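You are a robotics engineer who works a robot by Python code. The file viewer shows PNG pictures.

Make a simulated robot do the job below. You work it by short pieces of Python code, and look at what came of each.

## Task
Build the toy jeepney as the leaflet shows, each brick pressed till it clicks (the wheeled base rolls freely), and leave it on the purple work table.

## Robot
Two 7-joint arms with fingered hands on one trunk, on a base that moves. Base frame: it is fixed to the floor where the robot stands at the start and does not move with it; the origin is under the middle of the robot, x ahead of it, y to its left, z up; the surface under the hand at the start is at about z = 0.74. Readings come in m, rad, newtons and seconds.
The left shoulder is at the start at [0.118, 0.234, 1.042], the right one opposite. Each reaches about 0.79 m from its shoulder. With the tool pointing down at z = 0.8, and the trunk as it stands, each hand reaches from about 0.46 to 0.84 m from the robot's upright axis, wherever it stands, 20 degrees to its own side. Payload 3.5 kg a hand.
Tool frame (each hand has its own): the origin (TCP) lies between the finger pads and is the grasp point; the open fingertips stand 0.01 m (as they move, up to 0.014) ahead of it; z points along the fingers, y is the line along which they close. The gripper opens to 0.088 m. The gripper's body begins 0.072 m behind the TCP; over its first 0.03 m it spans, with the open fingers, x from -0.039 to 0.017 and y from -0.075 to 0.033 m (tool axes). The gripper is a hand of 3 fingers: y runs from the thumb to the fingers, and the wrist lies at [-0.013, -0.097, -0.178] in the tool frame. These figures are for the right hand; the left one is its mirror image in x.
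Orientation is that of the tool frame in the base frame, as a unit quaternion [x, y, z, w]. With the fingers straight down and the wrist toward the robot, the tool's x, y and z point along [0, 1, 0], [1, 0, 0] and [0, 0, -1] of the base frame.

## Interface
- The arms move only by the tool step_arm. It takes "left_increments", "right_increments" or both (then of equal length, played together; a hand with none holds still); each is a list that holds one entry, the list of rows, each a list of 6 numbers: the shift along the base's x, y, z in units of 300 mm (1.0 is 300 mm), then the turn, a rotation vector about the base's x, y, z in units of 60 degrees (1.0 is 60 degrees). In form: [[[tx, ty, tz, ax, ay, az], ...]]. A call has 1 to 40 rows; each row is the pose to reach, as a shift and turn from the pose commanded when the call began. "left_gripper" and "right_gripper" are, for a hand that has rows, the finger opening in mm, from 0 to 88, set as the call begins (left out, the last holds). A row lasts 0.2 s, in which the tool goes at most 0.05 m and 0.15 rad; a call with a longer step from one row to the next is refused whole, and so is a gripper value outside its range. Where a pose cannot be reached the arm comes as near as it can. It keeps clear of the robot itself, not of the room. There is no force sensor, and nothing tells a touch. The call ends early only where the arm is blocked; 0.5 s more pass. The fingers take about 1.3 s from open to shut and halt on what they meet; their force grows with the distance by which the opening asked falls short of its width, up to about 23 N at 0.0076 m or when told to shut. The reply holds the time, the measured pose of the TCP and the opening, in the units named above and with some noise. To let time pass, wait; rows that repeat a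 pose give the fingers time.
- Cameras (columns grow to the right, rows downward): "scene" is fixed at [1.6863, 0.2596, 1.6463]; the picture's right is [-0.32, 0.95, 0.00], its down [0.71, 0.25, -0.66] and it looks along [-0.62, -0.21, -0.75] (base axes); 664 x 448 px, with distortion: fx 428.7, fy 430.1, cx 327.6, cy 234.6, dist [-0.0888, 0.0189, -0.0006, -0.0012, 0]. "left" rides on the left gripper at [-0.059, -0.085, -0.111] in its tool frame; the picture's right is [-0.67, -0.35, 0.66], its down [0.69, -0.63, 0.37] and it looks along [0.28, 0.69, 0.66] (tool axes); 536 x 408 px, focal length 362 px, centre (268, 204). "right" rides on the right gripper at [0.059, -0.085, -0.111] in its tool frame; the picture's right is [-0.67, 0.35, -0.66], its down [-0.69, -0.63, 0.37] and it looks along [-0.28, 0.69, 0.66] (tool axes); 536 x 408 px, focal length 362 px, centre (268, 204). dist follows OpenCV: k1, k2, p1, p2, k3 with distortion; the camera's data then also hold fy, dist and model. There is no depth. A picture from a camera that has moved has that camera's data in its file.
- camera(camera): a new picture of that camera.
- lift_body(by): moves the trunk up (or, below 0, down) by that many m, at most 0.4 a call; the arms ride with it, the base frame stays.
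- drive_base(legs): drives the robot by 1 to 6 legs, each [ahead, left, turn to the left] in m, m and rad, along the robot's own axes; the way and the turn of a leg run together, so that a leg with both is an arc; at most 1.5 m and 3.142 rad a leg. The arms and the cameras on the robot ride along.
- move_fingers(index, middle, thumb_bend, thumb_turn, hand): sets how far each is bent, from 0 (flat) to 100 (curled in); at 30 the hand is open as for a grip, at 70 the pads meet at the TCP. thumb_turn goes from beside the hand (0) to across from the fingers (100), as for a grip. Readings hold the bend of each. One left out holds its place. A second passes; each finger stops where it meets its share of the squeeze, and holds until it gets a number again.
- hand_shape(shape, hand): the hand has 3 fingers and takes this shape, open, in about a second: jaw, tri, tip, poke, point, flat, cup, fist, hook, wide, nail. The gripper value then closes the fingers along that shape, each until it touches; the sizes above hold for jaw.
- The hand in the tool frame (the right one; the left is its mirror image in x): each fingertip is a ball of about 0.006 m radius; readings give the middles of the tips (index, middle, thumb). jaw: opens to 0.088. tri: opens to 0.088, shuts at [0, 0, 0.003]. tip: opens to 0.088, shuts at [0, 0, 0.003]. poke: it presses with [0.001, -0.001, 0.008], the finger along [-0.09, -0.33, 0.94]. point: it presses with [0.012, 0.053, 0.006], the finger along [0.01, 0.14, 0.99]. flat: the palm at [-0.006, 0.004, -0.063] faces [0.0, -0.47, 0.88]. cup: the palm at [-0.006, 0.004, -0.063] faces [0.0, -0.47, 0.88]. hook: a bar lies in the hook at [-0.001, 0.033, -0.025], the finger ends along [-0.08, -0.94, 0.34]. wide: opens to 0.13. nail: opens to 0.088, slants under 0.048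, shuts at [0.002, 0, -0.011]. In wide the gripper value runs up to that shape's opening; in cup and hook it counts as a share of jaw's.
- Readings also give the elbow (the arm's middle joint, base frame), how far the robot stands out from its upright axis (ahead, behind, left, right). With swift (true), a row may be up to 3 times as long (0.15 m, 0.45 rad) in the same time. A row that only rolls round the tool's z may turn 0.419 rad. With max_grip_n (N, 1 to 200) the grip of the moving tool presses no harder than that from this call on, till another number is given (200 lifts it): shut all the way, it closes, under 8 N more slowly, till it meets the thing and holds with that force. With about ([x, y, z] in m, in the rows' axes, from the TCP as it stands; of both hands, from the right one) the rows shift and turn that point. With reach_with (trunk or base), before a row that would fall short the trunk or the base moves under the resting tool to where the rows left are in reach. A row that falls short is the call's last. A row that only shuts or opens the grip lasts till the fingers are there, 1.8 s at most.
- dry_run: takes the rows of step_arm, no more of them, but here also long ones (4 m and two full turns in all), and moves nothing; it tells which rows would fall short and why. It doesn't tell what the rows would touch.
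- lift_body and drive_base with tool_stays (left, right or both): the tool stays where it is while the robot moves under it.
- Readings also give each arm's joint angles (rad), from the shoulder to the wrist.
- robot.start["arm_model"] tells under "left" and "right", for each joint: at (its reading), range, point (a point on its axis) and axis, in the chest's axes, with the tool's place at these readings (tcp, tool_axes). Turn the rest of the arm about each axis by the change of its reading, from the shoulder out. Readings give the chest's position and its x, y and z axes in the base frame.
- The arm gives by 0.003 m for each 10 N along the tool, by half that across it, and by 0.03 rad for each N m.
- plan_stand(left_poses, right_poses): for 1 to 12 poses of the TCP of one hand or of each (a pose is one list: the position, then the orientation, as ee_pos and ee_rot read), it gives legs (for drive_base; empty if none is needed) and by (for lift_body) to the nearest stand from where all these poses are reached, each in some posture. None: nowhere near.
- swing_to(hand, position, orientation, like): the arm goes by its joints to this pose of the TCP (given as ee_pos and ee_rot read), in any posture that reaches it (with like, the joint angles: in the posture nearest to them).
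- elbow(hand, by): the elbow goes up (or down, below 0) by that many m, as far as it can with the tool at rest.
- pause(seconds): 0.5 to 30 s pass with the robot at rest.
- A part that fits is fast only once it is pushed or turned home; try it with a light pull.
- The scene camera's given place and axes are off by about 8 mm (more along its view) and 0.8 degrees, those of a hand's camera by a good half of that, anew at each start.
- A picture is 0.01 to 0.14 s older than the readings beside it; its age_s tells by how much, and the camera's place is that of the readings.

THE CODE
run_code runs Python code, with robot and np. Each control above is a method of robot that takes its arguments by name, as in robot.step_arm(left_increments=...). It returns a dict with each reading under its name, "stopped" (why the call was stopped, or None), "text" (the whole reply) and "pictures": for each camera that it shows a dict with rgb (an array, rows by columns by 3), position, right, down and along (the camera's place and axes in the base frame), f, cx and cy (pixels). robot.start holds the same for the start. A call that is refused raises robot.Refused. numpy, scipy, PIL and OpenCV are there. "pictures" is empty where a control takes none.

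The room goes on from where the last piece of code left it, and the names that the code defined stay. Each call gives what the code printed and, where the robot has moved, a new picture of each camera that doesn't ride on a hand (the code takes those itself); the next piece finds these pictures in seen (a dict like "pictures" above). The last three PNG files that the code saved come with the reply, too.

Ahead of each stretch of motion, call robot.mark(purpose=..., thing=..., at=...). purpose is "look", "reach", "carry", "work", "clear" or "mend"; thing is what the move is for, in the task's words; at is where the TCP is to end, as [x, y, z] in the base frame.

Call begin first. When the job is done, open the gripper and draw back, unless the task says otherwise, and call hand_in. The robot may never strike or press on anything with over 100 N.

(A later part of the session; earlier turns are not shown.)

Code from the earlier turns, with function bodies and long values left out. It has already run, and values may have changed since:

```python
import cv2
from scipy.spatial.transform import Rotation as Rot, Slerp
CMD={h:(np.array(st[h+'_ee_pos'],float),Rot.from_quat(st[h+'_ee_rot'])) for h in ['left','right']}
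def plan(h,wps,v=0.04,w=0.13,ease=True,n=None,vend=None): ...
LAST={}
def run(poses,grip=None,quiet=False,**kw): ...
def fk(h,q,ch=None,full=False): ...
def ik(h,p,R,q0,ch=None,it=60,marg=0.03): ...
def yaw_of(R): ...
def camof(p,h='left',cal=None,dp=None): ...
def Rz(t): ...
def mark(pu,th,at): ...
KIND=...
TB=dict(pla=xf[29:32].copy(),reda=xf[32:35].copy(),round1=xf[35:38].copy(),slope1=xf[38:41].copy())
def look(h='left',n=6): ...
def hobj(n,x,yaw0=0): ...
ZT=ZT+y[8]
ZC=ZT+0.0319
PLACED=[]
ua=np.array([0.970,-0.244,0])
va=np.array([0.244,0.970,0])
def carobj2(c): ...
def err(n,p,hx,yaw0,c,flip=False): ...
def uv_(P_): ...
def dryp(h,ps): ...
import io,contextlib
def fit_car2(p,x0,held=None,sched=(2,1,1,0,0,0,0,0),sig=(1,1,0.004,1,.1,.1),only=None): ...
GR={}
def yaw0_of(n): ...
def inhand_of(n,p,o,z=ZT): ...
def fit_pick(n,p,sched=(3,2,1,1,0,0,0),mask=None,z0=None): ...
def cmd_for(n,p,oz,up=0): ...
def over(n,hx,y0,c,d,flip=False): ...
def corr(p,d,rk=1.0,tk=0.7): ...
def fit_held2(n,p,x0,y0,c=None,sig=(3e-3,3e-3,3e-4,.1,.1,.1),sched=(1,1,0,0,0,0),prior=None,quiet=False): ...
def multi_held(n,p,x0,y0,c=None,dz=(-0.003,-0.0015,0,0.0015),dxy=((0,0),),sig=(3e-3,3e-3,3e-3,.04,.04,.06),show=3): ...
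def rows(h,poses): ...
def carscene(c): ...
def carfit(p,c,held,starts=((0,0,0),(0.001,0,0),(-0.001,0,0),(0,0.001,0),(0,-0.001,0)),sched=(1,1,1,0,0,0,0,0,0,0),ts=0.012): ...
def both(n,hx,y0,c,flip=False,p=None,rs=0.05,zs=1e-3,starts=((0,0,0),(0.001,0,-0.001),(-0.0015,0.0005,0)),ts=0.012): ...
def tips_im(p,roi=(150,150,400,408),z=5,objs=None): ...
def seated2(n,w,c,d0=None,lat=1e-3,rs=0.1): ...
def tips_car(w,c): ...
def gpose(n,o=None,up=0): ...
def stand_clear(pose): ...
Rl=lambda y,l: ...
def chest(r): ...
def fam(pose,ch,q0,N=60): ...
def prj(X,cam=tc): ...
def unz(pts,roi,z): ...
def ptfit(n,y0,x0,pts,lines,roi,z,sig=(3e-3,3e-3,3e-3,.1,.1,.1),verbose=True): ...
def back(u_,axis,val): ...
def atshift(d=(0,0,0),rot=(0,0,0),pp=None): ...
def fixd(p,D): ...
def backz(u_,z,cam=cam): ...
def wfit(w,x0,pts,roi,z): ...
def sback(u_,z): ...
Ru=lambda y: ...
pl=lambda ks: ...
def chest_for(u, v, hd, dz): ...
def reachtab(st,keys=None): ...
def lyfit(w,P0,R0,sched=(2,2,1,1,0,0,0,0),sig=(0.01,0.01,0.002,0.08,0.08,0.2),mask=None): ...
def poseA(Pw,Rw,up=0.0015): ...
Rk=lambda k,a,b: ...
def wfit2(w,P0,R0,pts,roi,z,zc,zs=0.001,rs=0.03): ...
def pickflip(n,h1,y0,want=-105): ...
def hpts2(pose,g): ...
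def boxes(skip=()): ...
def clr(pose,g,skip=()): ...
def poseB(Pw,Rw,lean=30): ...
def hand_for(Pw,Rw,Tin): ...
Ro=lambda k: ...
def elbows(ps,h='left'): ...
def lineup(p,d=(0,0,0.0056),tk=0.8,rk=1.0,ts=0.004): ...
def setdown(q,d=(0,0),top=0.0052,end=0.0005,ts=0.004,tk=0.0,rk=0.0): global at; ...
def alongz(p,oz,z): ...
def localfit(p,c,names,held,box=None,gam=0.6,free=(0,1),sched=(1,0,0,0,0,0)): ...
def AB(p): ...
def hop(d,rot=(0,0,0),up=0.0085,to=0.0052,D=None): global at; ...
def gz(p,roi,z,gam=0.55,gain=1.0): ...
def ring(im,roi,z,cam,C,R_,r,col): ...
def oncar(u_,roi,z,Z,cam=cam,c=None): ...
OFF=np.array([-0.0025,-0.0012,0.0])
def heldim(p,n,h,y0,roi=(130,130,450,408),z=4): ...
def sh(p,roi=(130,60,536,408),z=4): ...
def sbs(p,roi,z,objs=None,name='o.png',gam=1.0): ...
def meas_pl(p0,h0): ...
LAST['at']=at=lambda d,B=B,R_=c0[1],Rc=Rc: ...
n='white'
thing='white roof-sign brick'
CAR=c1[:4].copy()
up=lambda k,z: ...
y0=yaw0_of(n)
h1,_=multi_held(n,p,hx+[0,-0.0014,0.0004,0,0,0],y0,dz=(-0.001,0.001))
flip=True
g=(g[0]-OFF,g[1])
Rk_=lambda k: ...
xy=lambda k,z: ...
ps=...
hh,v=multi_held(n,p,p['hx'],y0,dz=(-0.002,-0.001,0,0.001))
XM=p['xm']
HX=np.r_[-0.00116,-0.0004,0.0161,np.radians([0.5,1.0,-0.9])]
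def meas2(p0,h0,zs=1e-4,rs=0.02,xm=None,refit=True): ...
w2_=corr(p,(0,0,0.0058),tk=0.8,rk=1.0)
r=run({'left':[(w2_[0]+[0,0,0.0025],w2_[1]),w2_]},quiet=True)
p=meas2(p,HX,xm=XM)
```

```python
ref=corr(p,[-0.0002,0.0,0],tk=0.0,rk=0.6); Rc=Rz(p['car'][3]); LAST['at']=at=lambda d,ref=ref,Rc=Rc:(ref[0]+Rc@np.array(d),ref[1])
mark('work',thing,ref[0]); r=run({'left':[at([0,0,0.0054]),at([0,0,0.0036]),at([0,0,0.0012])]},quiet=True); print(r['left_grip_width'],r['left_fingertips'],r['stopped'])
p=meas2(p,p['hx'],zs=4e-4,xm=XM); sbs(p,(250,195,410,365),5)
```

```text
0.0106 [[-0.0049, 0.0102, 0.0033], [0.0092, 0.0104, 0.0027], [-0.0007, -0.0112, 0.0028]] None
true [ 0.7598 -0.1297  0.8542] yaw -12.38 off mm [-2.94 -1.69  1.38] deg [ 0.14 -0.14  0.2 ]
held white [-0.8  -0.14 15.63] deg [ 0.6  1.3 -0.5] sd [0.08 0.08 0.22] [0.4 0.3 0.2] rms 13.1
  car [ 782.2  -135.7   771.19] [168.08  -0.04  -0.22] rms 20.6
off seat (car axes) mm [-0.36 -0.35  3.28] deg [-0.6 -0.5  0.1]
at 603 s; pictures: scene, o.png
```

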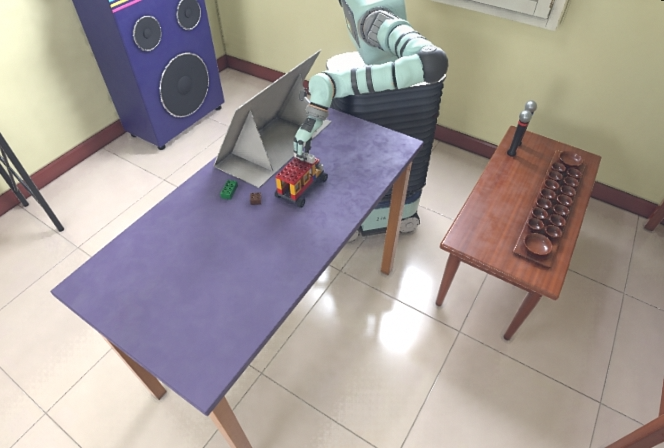

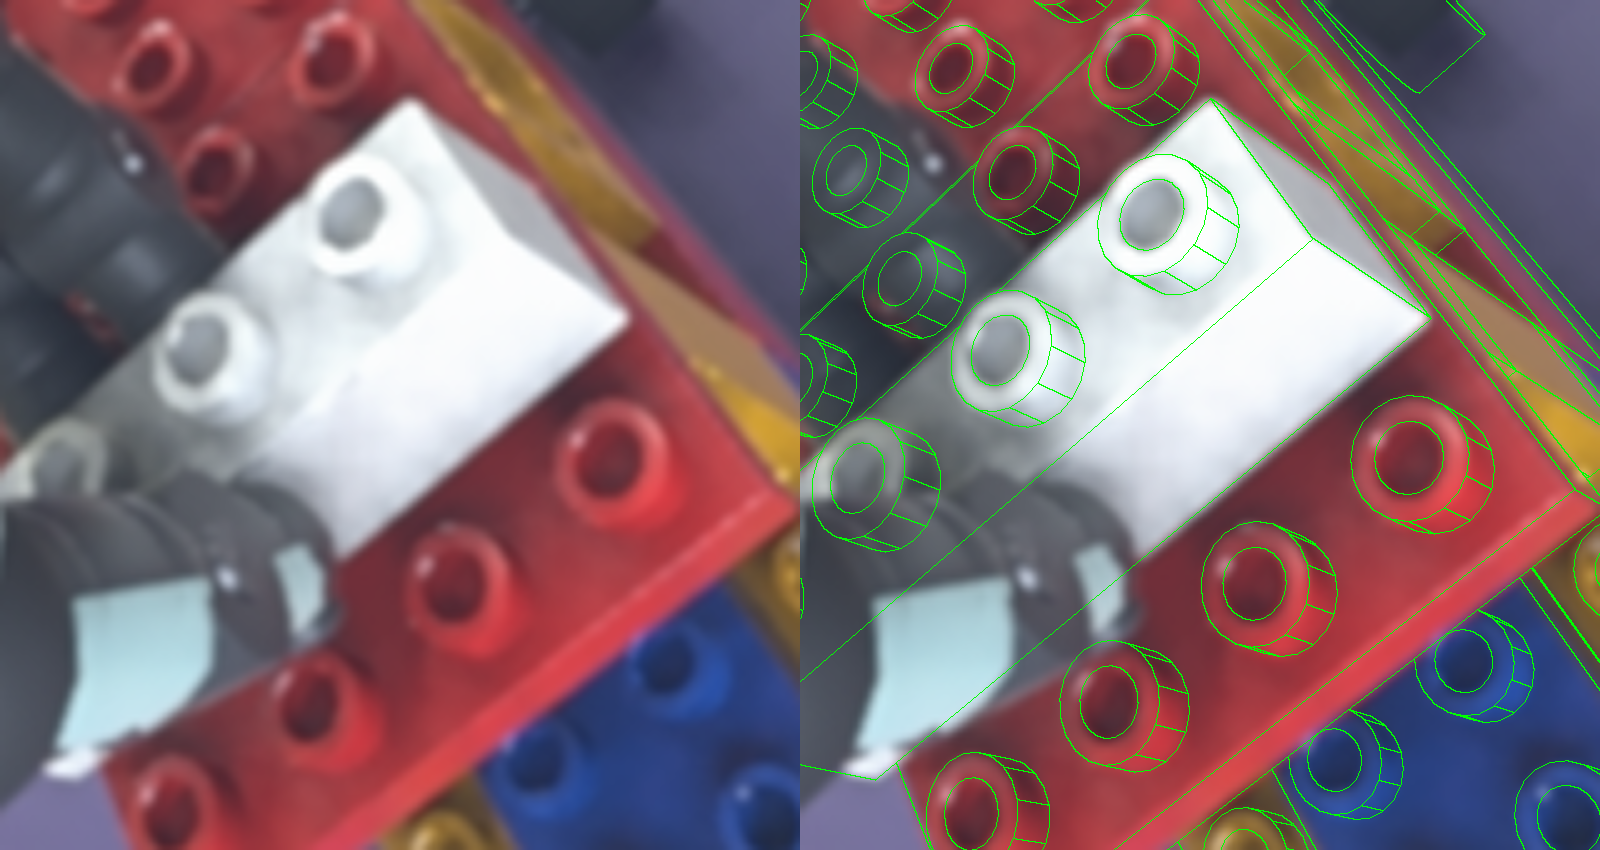

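```python
r=run({'left':[at([0,0,z]) for z in (-0.002,-0.0055,-0.008)]},quiet=True); print(r['left_grip_width'],r['left_fingertips'],r['stopped'])
p=meas2(p,p['hx']-[0,0,0.0007,0,0,0],zs=1e-3,xm=XM); print((tips_car(p,p['car'])*1e3).round(1)); sbs(p,(250,195,410,365),5)
```

```text
0.0114 [[-0.0049, 0.0102, 0.0033], [0.0094, 0.0102, 0.0019], [-0.0007, -0.0112, 0.0028]] None
true [ 0.7594 -0.1285  0.8502] yaw -12.44 off mm [-3.34 -0.56  6.61] deg [ 0.05 -0.43  0.14]
held white [-0.41  0.37 15.11] deg [-0.9  1.2 -0.4] sd [0.13 0.26 0.4 ] [0.4 0.3 0.3] rms 18.2
  car [ 782.07 -134.29  771.5 ] [168.04  -0.05  -0.22] rms 20.2
off seat (car axes) mm [-0.76 -0.4  -0.49] deg [-0.4  1.2 -0.1]
[[ 13.5   4.   75.4]
 [ 13.4 -10.3  76.6]
 [ 34.9  -0.4  75.8]]
at 603 s; pictures: scene, o.png
```

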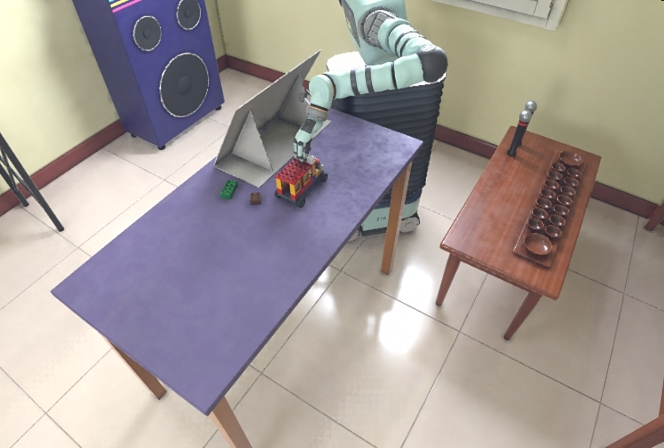

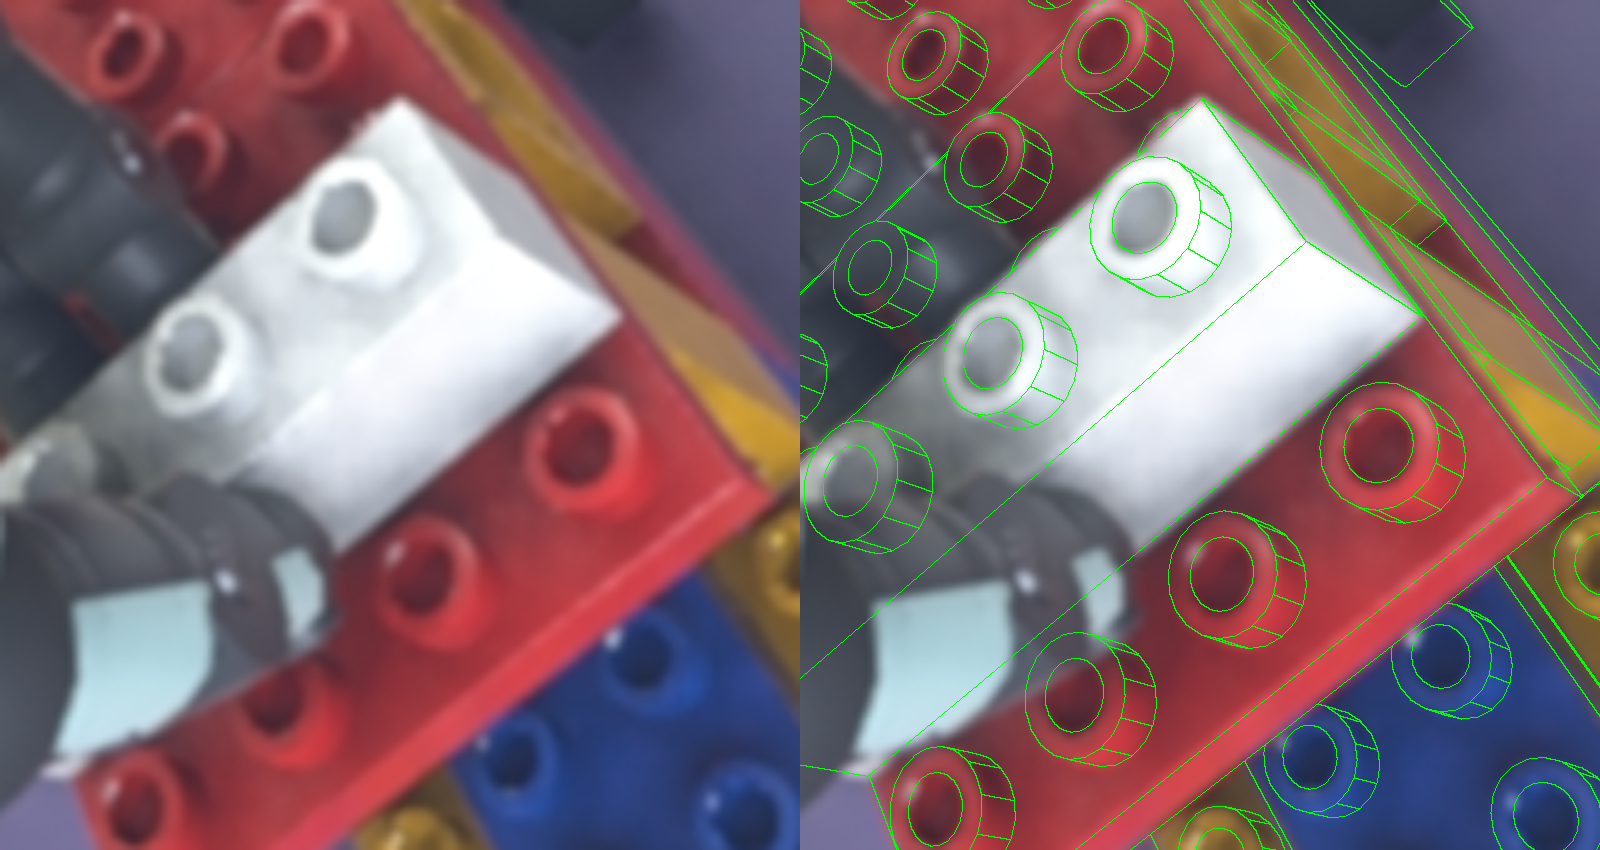

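```python
PLACED.append('white'); o,objs=seated2('white',p,p['car'],lat=1e-4,rs=0.02); CAR=p['car'][:4].copy(); CAR[2]=ZC
pwhite=p
with contextlib.redirect_stdout(io.StringIO()): ob,obz,_=fit_pick('brown',p,z0=ZT)
print('brown',ob,TB['brown'])
GR['green']=(-0.001,0,0.0165,-90); gp=gpose('green',up=0.035); gp=(gp[0]-OFF,gp[1]); print(gp[0],yaw_of(gp[1]))
c0=at([0,0,-0.001]); rv=(gp[1]*c0[1].inv()).as_rotvec(); Rk_=lambda k: Rot.from_rotvec(rv*k)*c0[1]; xy=lambda k,z: np.r_[(c0[0]*(1-k)+gp[0]*k)[:2],z]
ps=plan('left',[c0,(c0[0]+[0,0,0.026],None),(xy(0.2,0.885),Rk_(0.3)),(xy(0.5,0.875),Rk_(0.65)),(xy(0.88,0.835),Rk_(0.95)),gp,gpose('green')],v=0.04,w=0.145)
print(len(ps),dryp('left',ps)); print(elbows(ps))
for q_ in ps: print(np.round(uv_(q_[0]),3),round(yaw_of(q_[1])),clr(q_,46,('green',)),round(stand_clear(q_),3))
```

```text
car [ 782.09 -134.32  771.45] [168.02  -0.    -0.23] white [ 0.02 -0.04  1.12] [-0.6  2.3 -0.2] rms 20.2
brown [ 0.8773 -0.2459  0.4011  0.7396] [ 0.8757 -0.2454  0.435 ]
[ 0.8667 -0.3393  0.7911] -82.960679456235
13 every row is in reach
([(0.53, 0.31, 1.11), (0.53, 0.32, 1.11), (0.53, 0.31, 1.11), (0.55, 0.3, 1.12), (0.56, 0.28, 1.13), (0.57, 0.26, 1.15), (0.58, 0.22, 1.17), (0.6, 0.18, 1.17), (0.61, 0.14, 1.16), (0.62, 0.13, 1.16), (0.62, 0.11, 1.16), (0.62, 0.1, 1.16), (0.62, 0.09, 1.16)], array([-1.12,  2.49,  0.6 ,  1.28,  2.83, -0.31, -0.69]))
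[0.771 0.062 0.863] -13 10white 0.072
[0.774 0.058 0.88 ] -18 16white 0.072
[0.787 0.044 0.884] -26 15white 0.069
[0.802 0.026 0.885] -34 16white 0.065
[0.815 0.01  0.884] -42 18white 0.064
[ 0.829 -0.007  0.88 ] -50 32white 0.054
[ 0.846 -0.026  0.876] -58 41pla 0.038
[ 0.867 -0.051  0.866] -66 56pla 0.023
[ 0.889 -0.078  0.851] -73 72pla 0.029
[ 0.909 -0.1    0.83 ] -80 63brown 0.035
[ 0.923 -0.117  0.798] -82 46brown 0.037
[ 0.923 -0.119  0.769] -83 20table 0.048
[ 0.921 -0.119  0.756] -83 7table 0.052
at 603 s; pictures: scene
```

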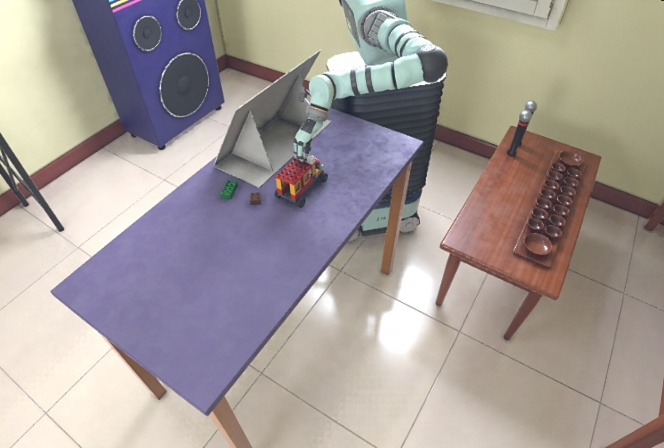

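```python
r=run({'left':[at([0,0,-0.0108])]},quiet=True); print(r['left_grip_width'],r['left_fingertips'],r['stopped'])
PLACED.remove('white'); p=meas2(p,p['hx'],zs=1e-3,xm=XM); PLACED.append('white')
def edge_car(q,A,B,c,Z=0.064,wid=0.003,N=40):
    """profile across the line A-B (car axes, on plane Z), seen in picture q"""
    _,_,pc,Rc_=carobj2(c); A=np.array(A);B=np.array(B); d=(B-A)/np.linalg.norm(B-A); nn=np.array([d[1],-d[0]]); s=np.linspace(-wid,wid,25); cam=camof(q); out=[]
    for s_ in s:
        X=np.c_[A+np.linspace(0,1,N)[:,None]*(B-A)+nn*s_,np.full(N,Z)]@Rc_.T+pc; Xc=(X-cam[0])@cam[1].T; u=Xc[:,:2]/Xc[:,2:]*cam[2]+[cam[3],cam[4]]
        out.append(cv2.remap(q['rgb'].astype(np.float32),u[:,0:1].astype(np.float32),u[:,1:2].astype(np.float32),cv2.INTER_LINEAR).mean(0)[0])
    return s,np.array(out)
for q in (pwhite,p):
    s_,P_=edge_car(q,(0.0319,0.008),(0.0319,0.029),q['car']); G=P_[:,1]; mid=(G[4]+G[-5])/2; print('edge at mm',np.interp(-mid,-G[4:-4],s_[4:-4])*1e3, G.round(0)[::2])
sbs(p,(290,205,410,325),6,objs=carscene(p['car']))
```

```text
0.0119 [[-0.0049, 0.0102, 0.0033], [0.0094, 0.0102, 0.0019], [-0.0007, -0.0112, 0.0028]] None
true [ 0.7583 -0.1286  0.8495] yaw -12.44 off mm [-4.38 -0.62  8.67] deg [ 0.07 -0.46  0.15]
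held white [-0.22  0.76 14.58] deg [-1.1  1.  -0.3] sd [0.13 0.36 0.51] [0.3 0.3 0.3] rms 18.3
  car [ 780.96 -134.15  771.84] [168.07  -0.1   -0.25] rms 21.2
off seat (car axes) mm [-1.24 -0.48 -1.05] deg [-0.2  1.5 -0.2]
edge at mm -0.12106164887075387 [216. 208. 200. 194. 186. 164. 116.  70.  53.  54.  57.  60.  62.]
edge at mm -0.10409470667746815 [219. 211. 202. 196. 189. 167. 119.  71.  55.  55.  59.  64.  68.]
at 604 s; pictures: scene, o.png
```

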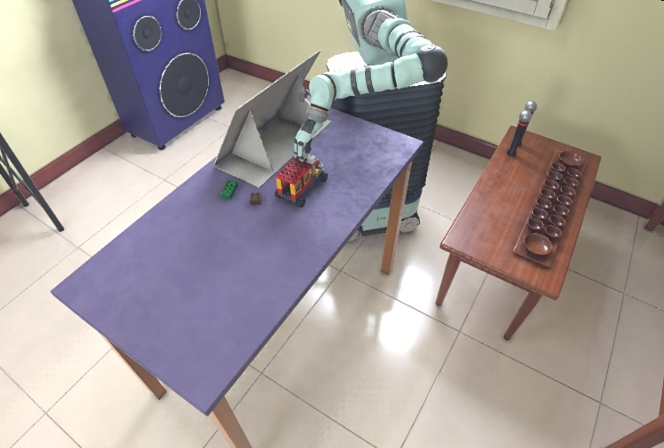

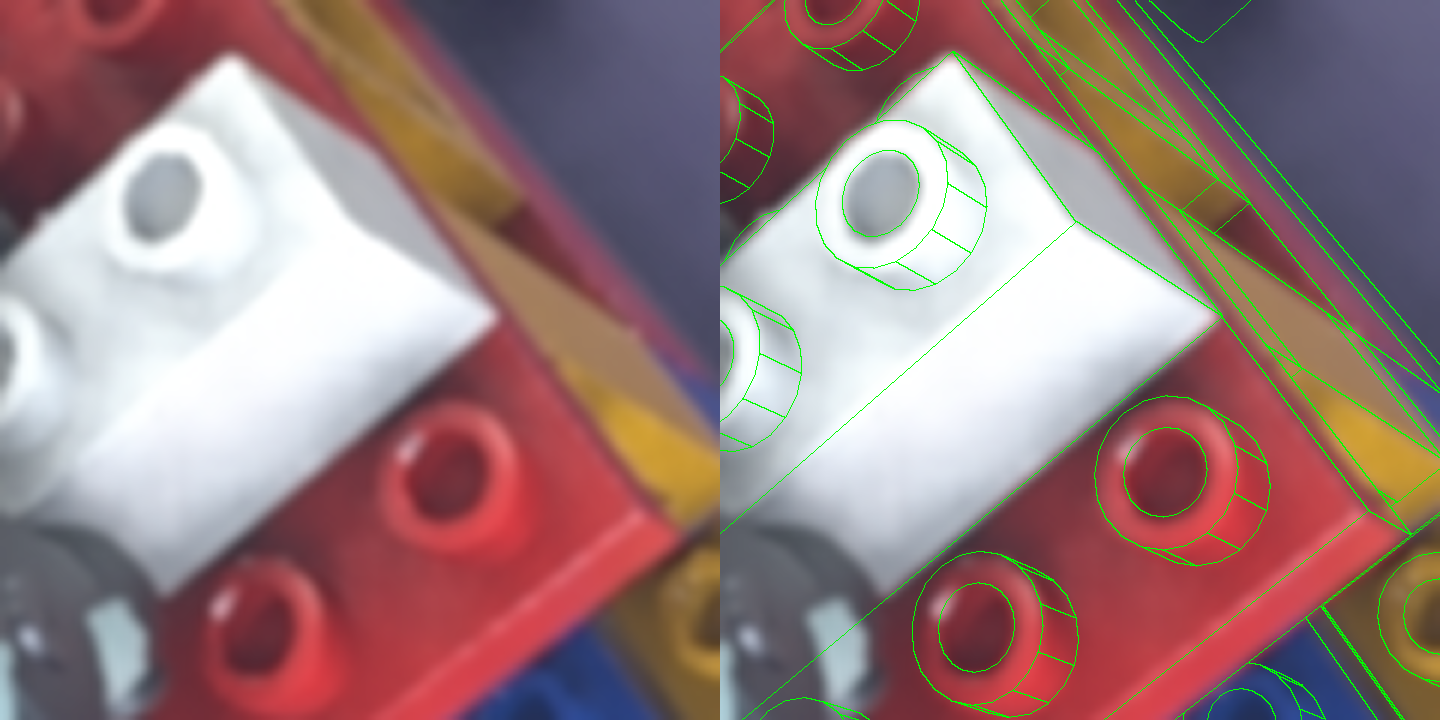

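```python
CAR=p['car'][:4].copy(); CAR[2]=ZC
print(LAST['r']['left_elbow'],uv_(np.array(LAST['r']['left_elbow'])),LAST['r']['left_joint angles']); print(robot.start['arm_model']['left']['range'])
def board_d(Q):
    Q=np.c_[Q@ua,Q@va,Q[:,2]]; a_=np.array([-0.2445,0.74]); b_=np.array([-0.09,1.003]); d_=b_-a_; t_=np.clip((Q[:,1:]-a_)@d_/(d_@d_),0,1)
    dvz=np.linalg.norm(Q[:,1:]-a_-t_[:,None]*d_,axis=1); du=np.maximum(0,np.maximum(0.441-Q[:,0],Q[:,0]-0.863)); return np.hypot(dvz,du)
def armrep(ps,g,skip,h='left'):
    q=np.array(LAST['r'][h+'_joint angles']); ch=chest(LAST['r'])
    for P_,R_ in ps:
        q,e=ik(h,P_,R_,q,ch); J=fk(h,q,ch,True)[2]; E_=J[3]; W_=P_+R_.apply([0.013,-0.097,-0.178]); L_=E_+np.linspace(0,1,20)[:,None]*(W_-E_)
        print(np.round(uv_(P_),3),round(yaw_of(R_)),'hand',clr((P_,R_),g,skip),'stand %.3f'%stand_clear((P_,R_)),'forearm %.3f'%(board_d(L_).min()-0.045),'elbow',uv_(E_).round(2),q.round(2))
gp=gpose('green',up=0.035); gp=(gp[0]-OFF,gp[1]); c0=at([0,0,-0.001]); rv=(gp[1]*c0[1].inv()).as_rotvec(); Rk_=lambda k: Rot.from_rotvec(rv*k)*c0[1]
W3=lambda u_,v_,z: np.r_[(u_*ua+v_*va)[:2],z]
Lw=[c0,(c0[0]+[0,0,0.03],None),(W3(0.82,0.05,0.886),Rk_(0.35)),(W3(0.88,0.015,0.872),Rk_(0.72)),(W3(0.918,-0.05,0.83),Rk_(1.0)),gp]
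ps=plan('left',Lw+[gpose('green')],v=0.04,w=0.145); print(robot.dry_run(left_increments=[rows('left',ps)])['text'][:900]); armrep(ps,46,('green',))
```

```text
[0.5918, 0.176, 1.1048] [0.5311 0.3151 1.1048] [-0.805, 1.618, 0.77, 2.11, 1.279, -1.297, 1.81]
[[-1.1519  2.9671]
 [-0.4014  2.5656]
 [-2.5656  2.5656]
 [ 0.0349  2.5133]
 [-2.8623  2.8623]
 [-2.8623  2.8623]
 [-3.002   3.002 ]]
every row is in reach
left fingertips at the last pose, as now bent (base frame): [[0.857, -0.351, 0.754], [0.871, -0.349, 0.755], [0.859, -0.329, 0.755]]
[0.771 0.062 0.86 ] -13 hand 9white stand 0.072 forearm 0.124 elbow [0.53 0.31 1.11] [-0.8   1.63  0.79  2.08  1.33 -1.3   1.77]
[0.773 0.062 0.882] -17 hand 18white stand 0.073 forearm 0.136 elbow [0.52 0.32 1.11] [-0.79  1.59  0.87  2.07  1.4  -1.32  1.63]
[0.789 0.058 0.885] -25 hand 16white stand 0.083 forearm 0.146 elbow [0.53 0.32 1.1 ] [-0.76  1.59  0.85  1.99  1.44 -1.2   1.37]
[0.81  0.053 0.886] -33 hand 18white stand 0.091 forearm 0.153 elbow [0.53 0.31 1.11] [-0.73  1.63  0.8   1.88  1.51 -1.06  1.1 ]
[0.829 0.047 0.886] -41 hand 30white stand 0.099 forearm 0.158 elbow [0.54 0.3  1.11] [-0.69  1.68  0.74  1.76  1.64 -0.93  0.8 ]
[0.848 0.038 0.882] -49 hand 32pla stand 0.095 forearm 0.159 elbow [0.56 0.28 1.13] [-0.63  1.77  0.61  1.62  1.85 -0.79  0.46]
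[0.868 0.026 0.877] -57 hand 27pla stand 0.087 forearm 0.155 elbow [0.58 0.24 1.15] [-0.58  1.95  0.39  1.46  2.29 -0.62 -0.04]
[0.885 0.01  0.87 ] -65 hand 19pla stand 0.077 forearm 0.145 elbow [0.59 0.2  1.16] [-0.95  2.12  0.59  1.27  2.83 -0.62 -0.56]
[ 0.903 -0.015  0.853] -74 hand 22pla stand 0.071 forearm 0.123 elbow [0.6  0.18 1.16] [-1.12  2.18  0.77  1.21  2.83 -0.64 -0.65]
[ 0.917 -0.045  0.833] -82 hand 45pla stand 0.065 forearm 0.098 elbow [0.61 0.16 1.16] [-1.12  2.25  0.76  1.22  2.83 -0.61 -0.73]
[ 0.923 -0.08   0.817] -83 hand 44brown stand 0.059 forearm 0.067 elbow [0.61 0.14 1.16] [-1.12  2.34  0.73  1.22  2.83 -0.54 -0.71]
[ 0.924 -0.114  0.798] -83 hand 45brown stand 0.040 forearm 0.038 elbow [0.62 0.11 1.16] [-1.12  2.43  0.69  1.22  2.83 -0.45 -0.67]
[ 0.922 -0.119  0.77 ] -83 hand 20table stand 0.047 forearm 0.041 elbow [0.62 0.1  1.15] [-1.12  2.47  0.63  1.26  2.83 -0.36 -0.68]
[ 0.921 -0.119  0.756] -83 hand 7table stand 0.052 forearm 0.046 elbow [0.62 0.09 1.15] [-1.12  2.49  0.61  1.28  2.83 -0.32 -0.69]
at 604 s; pictures: scene
```

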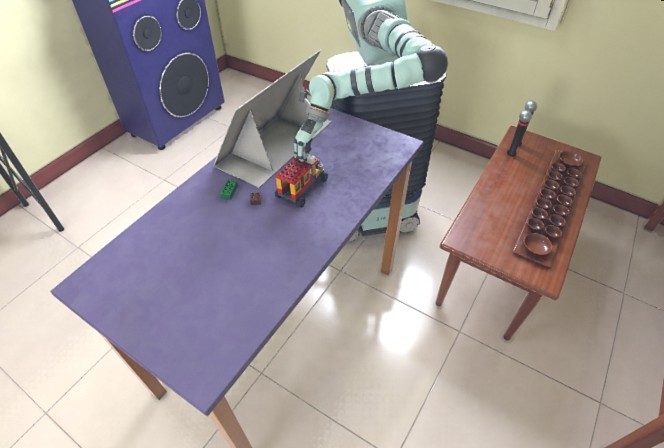

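```python
mark('clear',thing,at([0,0,0.03])[0]); r=run({'left':[at([0,0,-0.0018])]},quiet=True)
n='green'; thing='green luggage brick'; c0=CMD['left']
ps=[(c0[0]+[0,0,0.0008],c0[1]),(c0[0]+[0,0,0.008],c0[1])]+plan('left',[(c0[0]+[0,0,0.031],None),(W3(0.82,0.05,0.888),Rk_(0.35)),(W3(0.882,0.015,0.876),Rk_(0.72)),(W3(0.918,-0.04,0.838),Rk_(1.0)),(W3(0.924,-0.08,0.815),Rk_(1.0))],v=0.04,w=0.145)
ps[2]=(c0[0]+[0,0,0.026],c0[1])
t=dryp('left',ps); print(len(ps),t); armrep(ps,50,('green',))
if 'every' in t:
    mark('reach',thing,gpose(n)[0]); r=run({'left':ps},{'left':50},quiet=True); LAST['thing']=thing
    print(r['left_joint angles'],uv_(np.array(r['left_elbow'])),r['stopped'],r['left_grip_width'])
    p=look('left',10); o,oz,v=fit_pick(n,p,z0=ZT+p['off'][2]); tips_im(p,roi=(0,0,536,408),z=3,objs=[(n,KIND[n],np.r_[oz[:2],oz[3]],Rz(oz[2]))])
```

```text
14 every row is in reach
[0.771 0.062 0.851] -13 hand 1plb stand 0.076 forearm 0.122 elbow [0.53 0.31 1.11] [-0.8   1.63  0.76  2.08  1.3  -1.28  1.79]
[0.771 0.062 0.858] -13 hand 8plb stand 0.073 forearm 0.123 elbow [0.53 0.31 1.11] [-0.8   1.62  0.79  2.09  1.32 -1.3   1.78]
[0.771 0.062 0.876] -13 hand 16white stand 0.069 forearm 0.128 elbow [0.53 0.32 1.11] [-0.79  1.61  0.86  2.09  1.39 -1.37  1.75]
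[0.776 0.061 0.884] -18 hand 19white stand 0.075 forearm 0.139 elbow [0.53 0.32 1.1 ] [-0.78  1.58  0.88  2.07  1.41 -1.31  1.58]
[0.793 0.057 0.887] -27 hand 18white stand 0.085 forearm 0.148 elbow [0.53 0.32 1.1 ] [-0.75  1.59  0.85  1.98  1.45 -1.18  1.32]
[0.815 0.052 0.888] -35 hand 21white stand 0.093 forearm 0.155 elbow [0.54 0.31 1.11] [-0.71  1.63  0.8   1.86  1.54 -1.05  1.04]
[0.834 0.045 0.887] -43 hand 34white stand 0.100 forearm 0.159 elbow [0.55 0.3  1.11] [-0.67  1.69  0.73  1.74  1.68 -0.92  0.74]
[0.854 0.035 0.884] -51 hand 34pla stand 0.092 forearm 0.159 elbow [0.56 0.28 1.13] [-0.61  1.8   0.58  1.59  1.92 -0.78  0.38]
[0.874 0.023 0.879] -59 hand 29pla stand 0.084 forearm 0.154 elbow [0.58 0.23 1.16] [-0.59  2.    0.36  1.42  2.43 -0.61 -0.17]
[0.891 0.006 0.871] -67 hand 21pla stand 0.075 forearm 0.143 elbow [0.6  0.2  1.16] [-1.06  2.12  0.73  1.21  2.83 -0.68 -0.58]
[ 0.908 -0.016  0.855] -76 hand 25pla stand 0.072 forearm 0.124 elbow [0.6  0.18 1.15] [-1.12  2.18  0.79  1.2   2.83 -0.67 -0.67]
[ 0.919 -0.043  0.836] -83 hand 43pla stand 0.067 forearm 0.102 elbow [0.61 0.17 1.16] [-1.12  2.24  0.78  1.21  2.83 -0.64 -0.74]
[ 0.923 -0.068  0.822] -83 hand 48brown stand 0.063 forearm 0.078 elbow [0.61 0.15 1.16] [-1.12  2.31  0.74  1.21  2.83 -0.57 -0.72]
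[ 0.924 -0.08   0.815] -83 hand 42brown stand 0.061 forearm 0.067 elbow [0.62 0.14 1.16] [-1.12  2.34  0.73  1.21  2.83 -0.54 -0.71]
[0.833, 1.115, -0.127, 0.923, 1.852, -1.435, -0.342] [0.6317 0.1316 0.9742] None 0.0486
true [ 0.8742 -0.306   0.8137] yaw -83.15 off mm [-2.53 -2.95 -1.26] deg [ 0.02  0.1  -0.18]
green moved mm [ 0.9 -3.4] yaw 7.3 rms 10.9 | free z -0.81 +- 0.26 rms 10.8
at 610 s; pictures: scene, o.png
```

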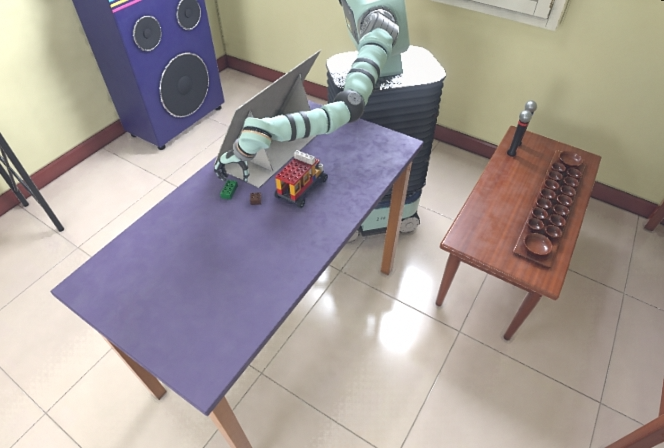

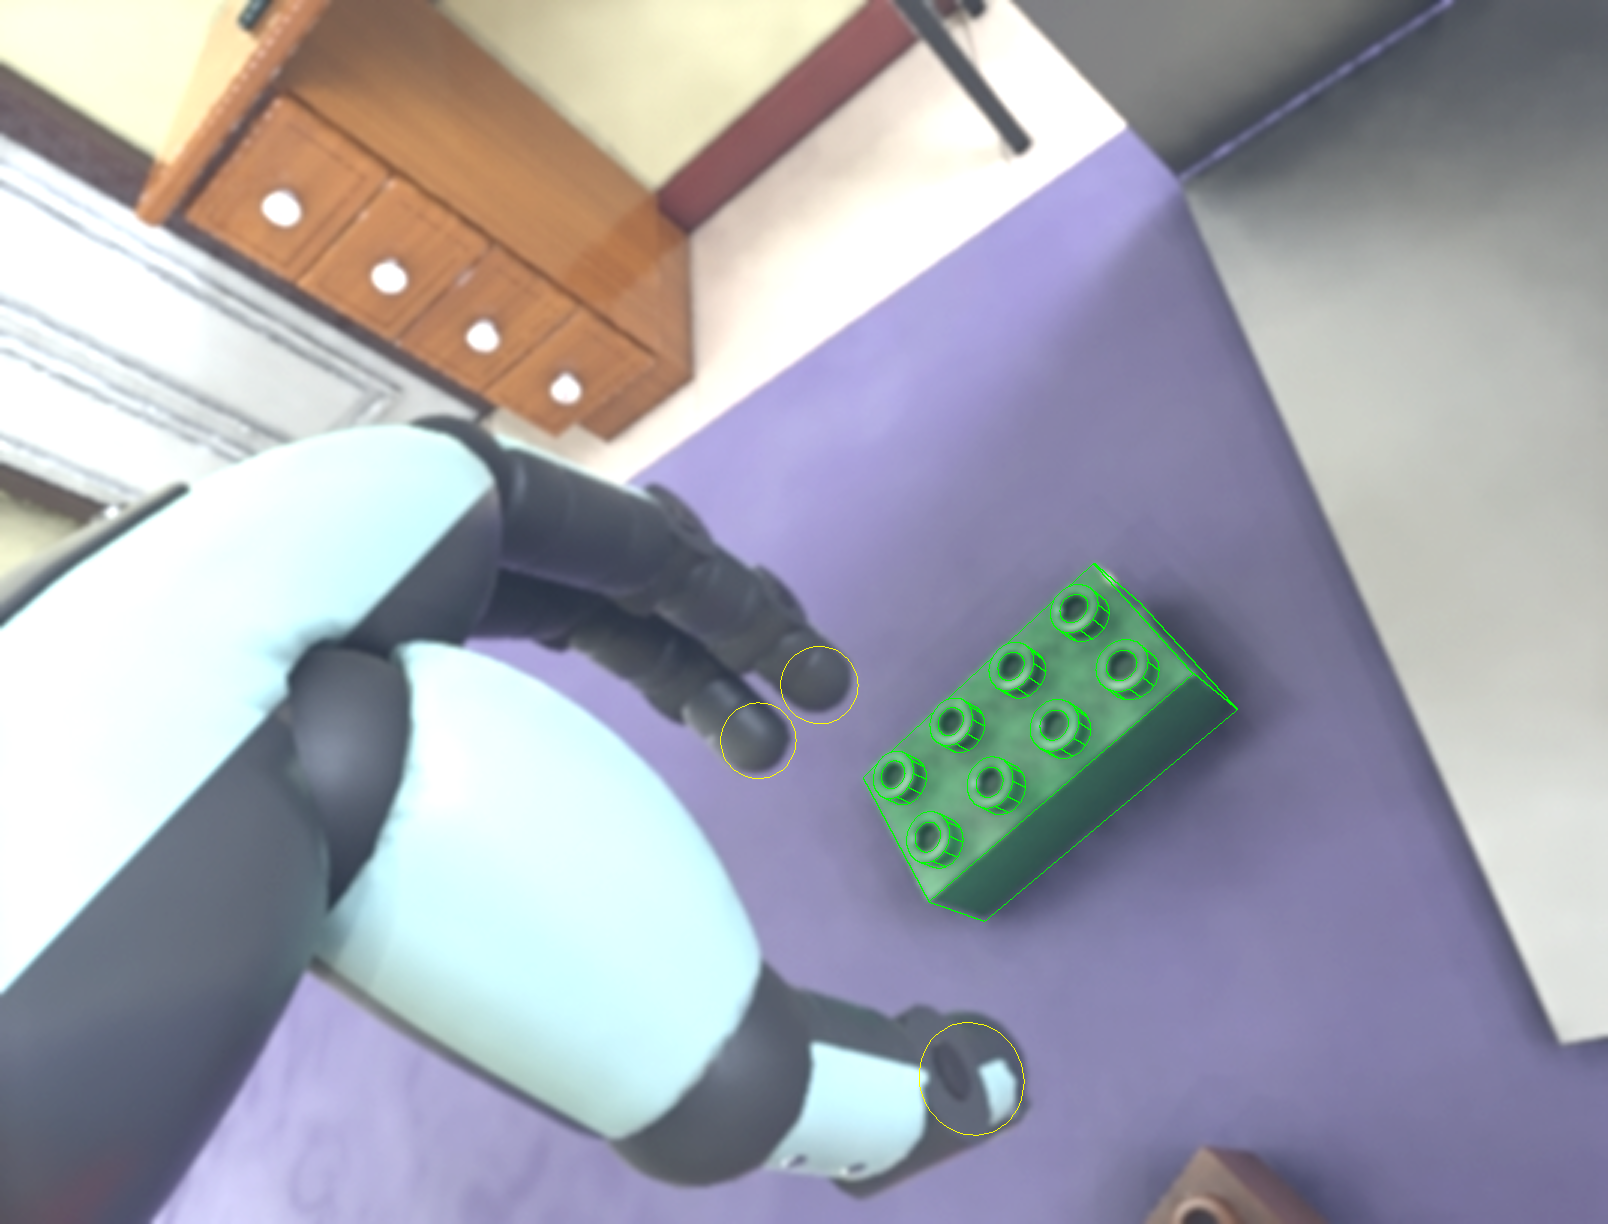

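```python
TB[n]=oz[:3].copy(); GR['green']=(-0.001,0,0.0165,-90); g=cmd_for(n,p,oz)
ps=plan('left',[(g[0]+[0,0,0.032],g[1]),g],v=0.03); t=dryp('left',ps); print(len(ps),t); armrep(ps,50,('green',))
if 'every' in t:
    r=run({'left':ps},quiet=True); print(r['left_joint angles'],uv_(np.array(r['left_elbow'])),r['stopped'])
    p=look('left',12); o,oz,v=fit_pick(n,p,z0=ZT+p['off'][2]); hx=inhand_of(n,p,oz,oz[3]); print((hx[:3]*1e3).round(2),np.degrees(hx[3:]).round(1))
    tips_im(p,roi=(130,130,450,408),z=3,objs=[(n,KIND[n],np.r_[oz[:2],oz[3]],Rz(oz[2]))])
```

```text
4 every row is in reach
[ 0.924 -0.094  0.811] -83 hand 41brown stand 0.055 forearm 0.055 elbow [0.64 0.11 0.97] [ 0.9   1.07 -0.16  0.85  1.81 -1.42 -0.37]
[ 0.925 -0.117  0.795] -83 hand 44brown stand 0.039 forearm 0.039 elbow [0.64 0.09 0.97] [ 0.94  1.02 -0.19  0.79  1.76 -1.37 -0.39]
[ 0.925 -0.119  0.767] -82 hand 17table stand 0.050 forearm 0.049 elbow [0.63 0.08 0.96] [ 0.94  0.97 -0.19  0.72  1.73 -1.31 -0.46]
[ 0.925 -0.119  0.757] -82 hand 7table stand 0.053 forearm 0.054 elbow [0.63 0.08 0.96] [ 0.94  0.96 -0.19  0.69  1.73 -1.29 -0.49]
[0.901, 0.974, -0.176, 0.77, 1.731, -1.304, -0.452] [0.6334 0.0906 0.9531] None
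true [ 0.8653 -0.3412  0.7556] yaw -82.55 off mm [-2.18 -0.57 -0.98] deg [ 0.06  0.17 -0.06]
green moved mm [0.2 0.5] yaw 7.3 rms 10.8 | free z 0.08 +- 0.21 rms 10.7
[ 0.22  1.13 15.9 ] [-0.1  0.1  0.1]
at 611 s; pictures: scene, o.png
```

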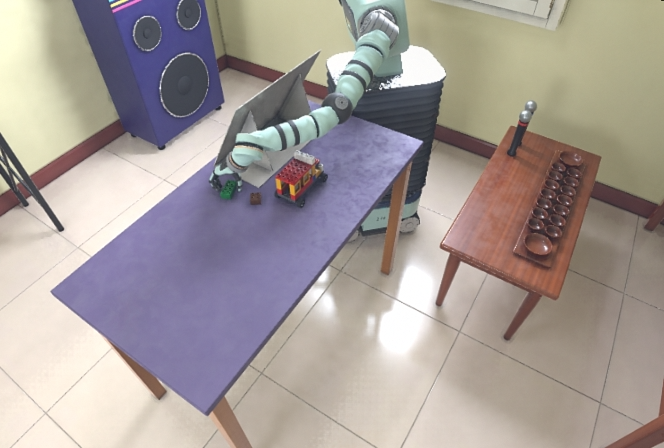

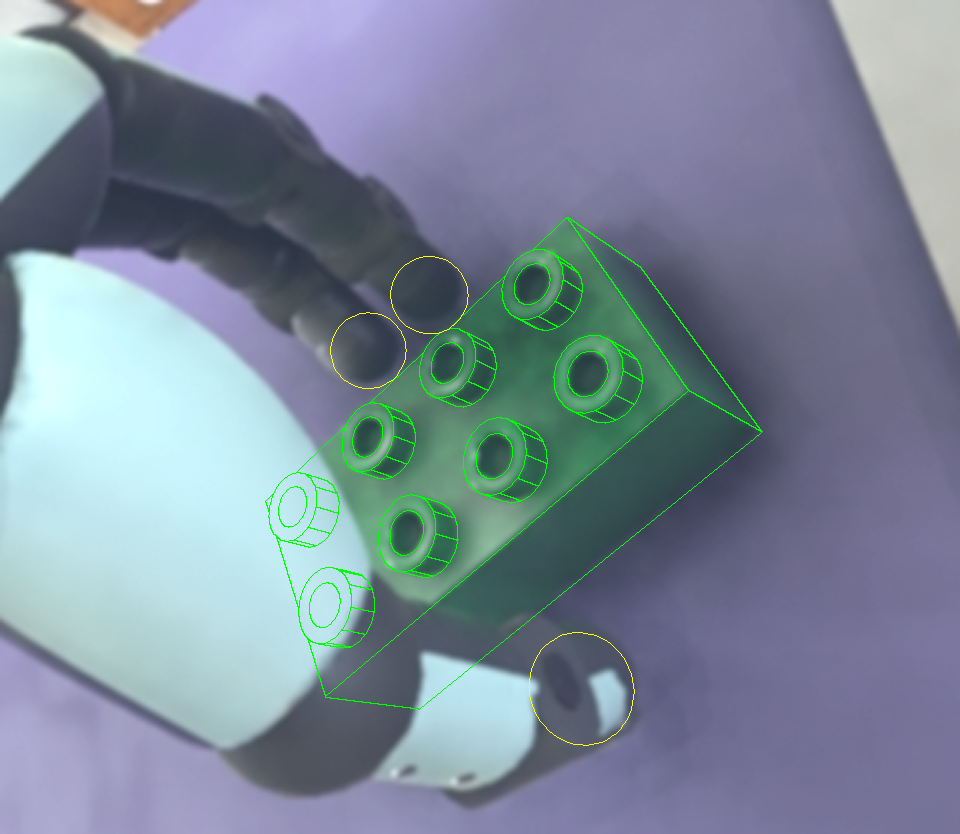

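```python
c0=CMD['left']; sh_=p['R'].apply([-0.0006,0.0014,0]); sh_[2]=0.0006
r=run({'left':[(c0[0]+sh_,c0[1])]*3},{'left':0},quiet=True,max_grip_n=19); print(r['left_grip_width'],r['left_fingertips'])
p=look('left',12); y0=yaw0_of(n); h1,_=multi_held(n,p,hx+[0.0006,-0.0014,0.0006,0,0,0],y0,dz=(-0.001,0.001))
flip=pickflip(n,h1,y0,-103); c0=CMD['left']; g=over(n,h1,y0,CAR,(0,0,0.011),flip); g=(g[0]-OFF,g[1]); print(flip,g[0],uv_(g[0]),yaw_of(g[1]))
rv=(g[1]*c0[1].inv()).as_rotvec(); Rk_=lambda k: Rot.from_rotvec(rv*k)*c0[1]
ps=plan('left',[(c0[0]+[0,0,0.022],None),(W3(0.926,-0.095,0.808),Rk_(0.1)),(W3(0.918,-0.04,0.850),Rk_(0.4)),(W3(0.88,0.015,0.876),Rk_(0.75)),(np.r_[g[0][:2]+ua[:2]*0.006,0.877],g[1]),g],v=0.036,w=0.145)
t=dryp('left',ps); print(len(ps),t); armrep(ps,32,(n,)); Rc=Rz(CAR[3])
for q_ in ps:
    o_=hobj(n,h1,y0); C_=np.array([[a,b,0] for a in(-.032,.032) for b in(-.016,.016)])@o_[3].T+o_[2]; W_=(q_[0]+OFF+q_[1].apply(C_)-CAR[:3])@Rc
    print((W_.min(0)*1e3).round(0),(W_.max(0)*1e3).round(0))
```

```text
0.0302 [[-0.0042, 0.0196, 0.003], [0.0097, 0.0194, 0.0026], [0.0005, -0.0223, 0.0017]]
true [ 0.864  -0.343   0.7596] yaw -82.59 off mm [-3.04 -0.86  2.42] deg [ 0.1   0.13 -0.1 ]
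  rms 10.4 [ 1.76 -0.16 17.41] [0.2 0.5 0.4]
  rms 10.4 [ 1.8  -0.09 17.47] [0.2 0.5 0.4]
True [ 0.8132 -0.1393  0.8639] [0.8228 0.0633 0.8639] -101.52958514325869
10 every row is in reach
[ 0.924 -0.12   0.774] -82 hand 24table stand 0.045 forearm 0.045 elbow [0.64 0.09 0.96] [ 0.94  0.98 -0.18  0.74  1.73 -1.33 -0.44]
[ 0.926 -0.103  0.801] -84 hand 44brown stand 0.050 forearm 0.050 elbow [0.64 0.1  0.97] [ 0.93  1.04 -0.16  0.78  1.79 -1.41 -0.42]
[ 0.925 -0.078  0.823] -86 hand 52brown stand 0.059 forearm 0.072 elbow [0.64 0.12 0.98] [ 0.9   1.1  -0.12  0.82  1.87 -1.5  -0.43]
[ 0.921 -0.051  0.843] -89 hand 61pla stand 0.059 forearm 0.100 elbow [0.64 0.14 0.99] [ 0.86  1.16 -0.08  0.85  1.97 -1.59 -0.45]
[ 0.911 -0.024  0.86 ] -92 hand 44pla stand 0.057 forearm 0.128 elbow [0.63 0.16 1.  ] [ 0.79  1.22 -0.03  0.9   2.07 -1.67 -0.45]
[0.892 0.001 0.873] -95 hand 29pla stand 0.057 forearm 0.152 elbow [0.62 0.19 1.  ] [ 0.65  1.29  0.05  1.01  2.18 -1.72 -0.44]
[0.87  0.027 0.876] -98 hand 26pla stand 0.074 forearm 0.176 elbow [0.61 0.22 1.  ] [ 0.47  1.34  0.15  1.12  2.27 -1.73 -0.46]
[0.847 0.051 0.877] -100 hand 27pla stand 0.096 forearm 0.200 elbow [0.59 0.25 1.01] [ 0.27  1.36  0.28  1.23  2.34 -1.72 -0.48]
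[0.827 0.063 0.875] -102 hand 25pla stand 0.108 forearm 0.212 elbow [0.57 0.27 1.  ] [ 0.13  1.36  0.39  1.32  2.37 -1.72 -0.49]
[0.823 0.063 0.864] -102 hand 14pla stand 0.113 forearm 0.210 elbow [0.57 0.27 1.  ] [ 0.11  1.34  0.39  1.34  2.35 -1.7  -0.5 ]
[-162.  161.  -15.] [-91. 212. -15.]
[-164.  145.   12.] [-94. 195.  12.]
[-164.  121.   34.] [-94. 168.  35.]
[-160.   95.   54.] [-91. 140.  55.]
[-151.   69.   71.] [-83. 111.  71.]
[-133.   45.   84.] [-65.  84.  84.]
[-111.   20.   87.] [-45.  56.  87.]
[-89.  -4.  88.] [-24.  30.  88.]
[-68. -16.  86.] [-4. 16. 86.]
[-64. -16.  75.] [-0. 16. 75.]
at 612 s; pictures: scene
```

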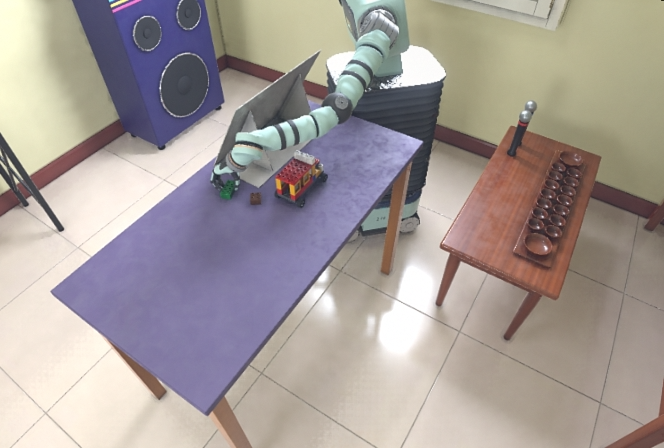

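```python
mark('carry',thing,g[0]); r=run({'left':ps},quiet=True); print(r['left_grip_width'],r['left_fingertips'],r['left_joint angles'],r['stopped'])
p=meas2(dict(car=CAR),h1,zs=1.5e-3,rs=0.05); sh(p,roi=(130,60,536,408),z=4)
```

```text
0.0235 [[-0.0059, 0.0183, 0.0027], [0.0089, 0.0191, 0.003], [0.0006, -0.0197, 0.0031]] [0.08, 1.332, 0.429, 1.368, 2.351, -1.705, -0.485] None
true [ 0.8122 -0.1394  0.8644] yaw -101.63 off mm [-0.99 -0.12  0.47] deg [-0.06  0.08 -0.1 ]
held green [ 1.84  0.44 18.64] deg [0.5 0.2 0.8] sd [0.1  0.17 0.18] [0.2 0.2 0.2] rms 13.0
  car [ 782.59 -133.01  772.26] [167.55  -0.13  -0.17] rms 23.6
off seat (car axes) mm [0.27 0.27 9.6 ] deg [-0.  -0.2  0.1]
at 614 s; pictures: scene, o.png
```

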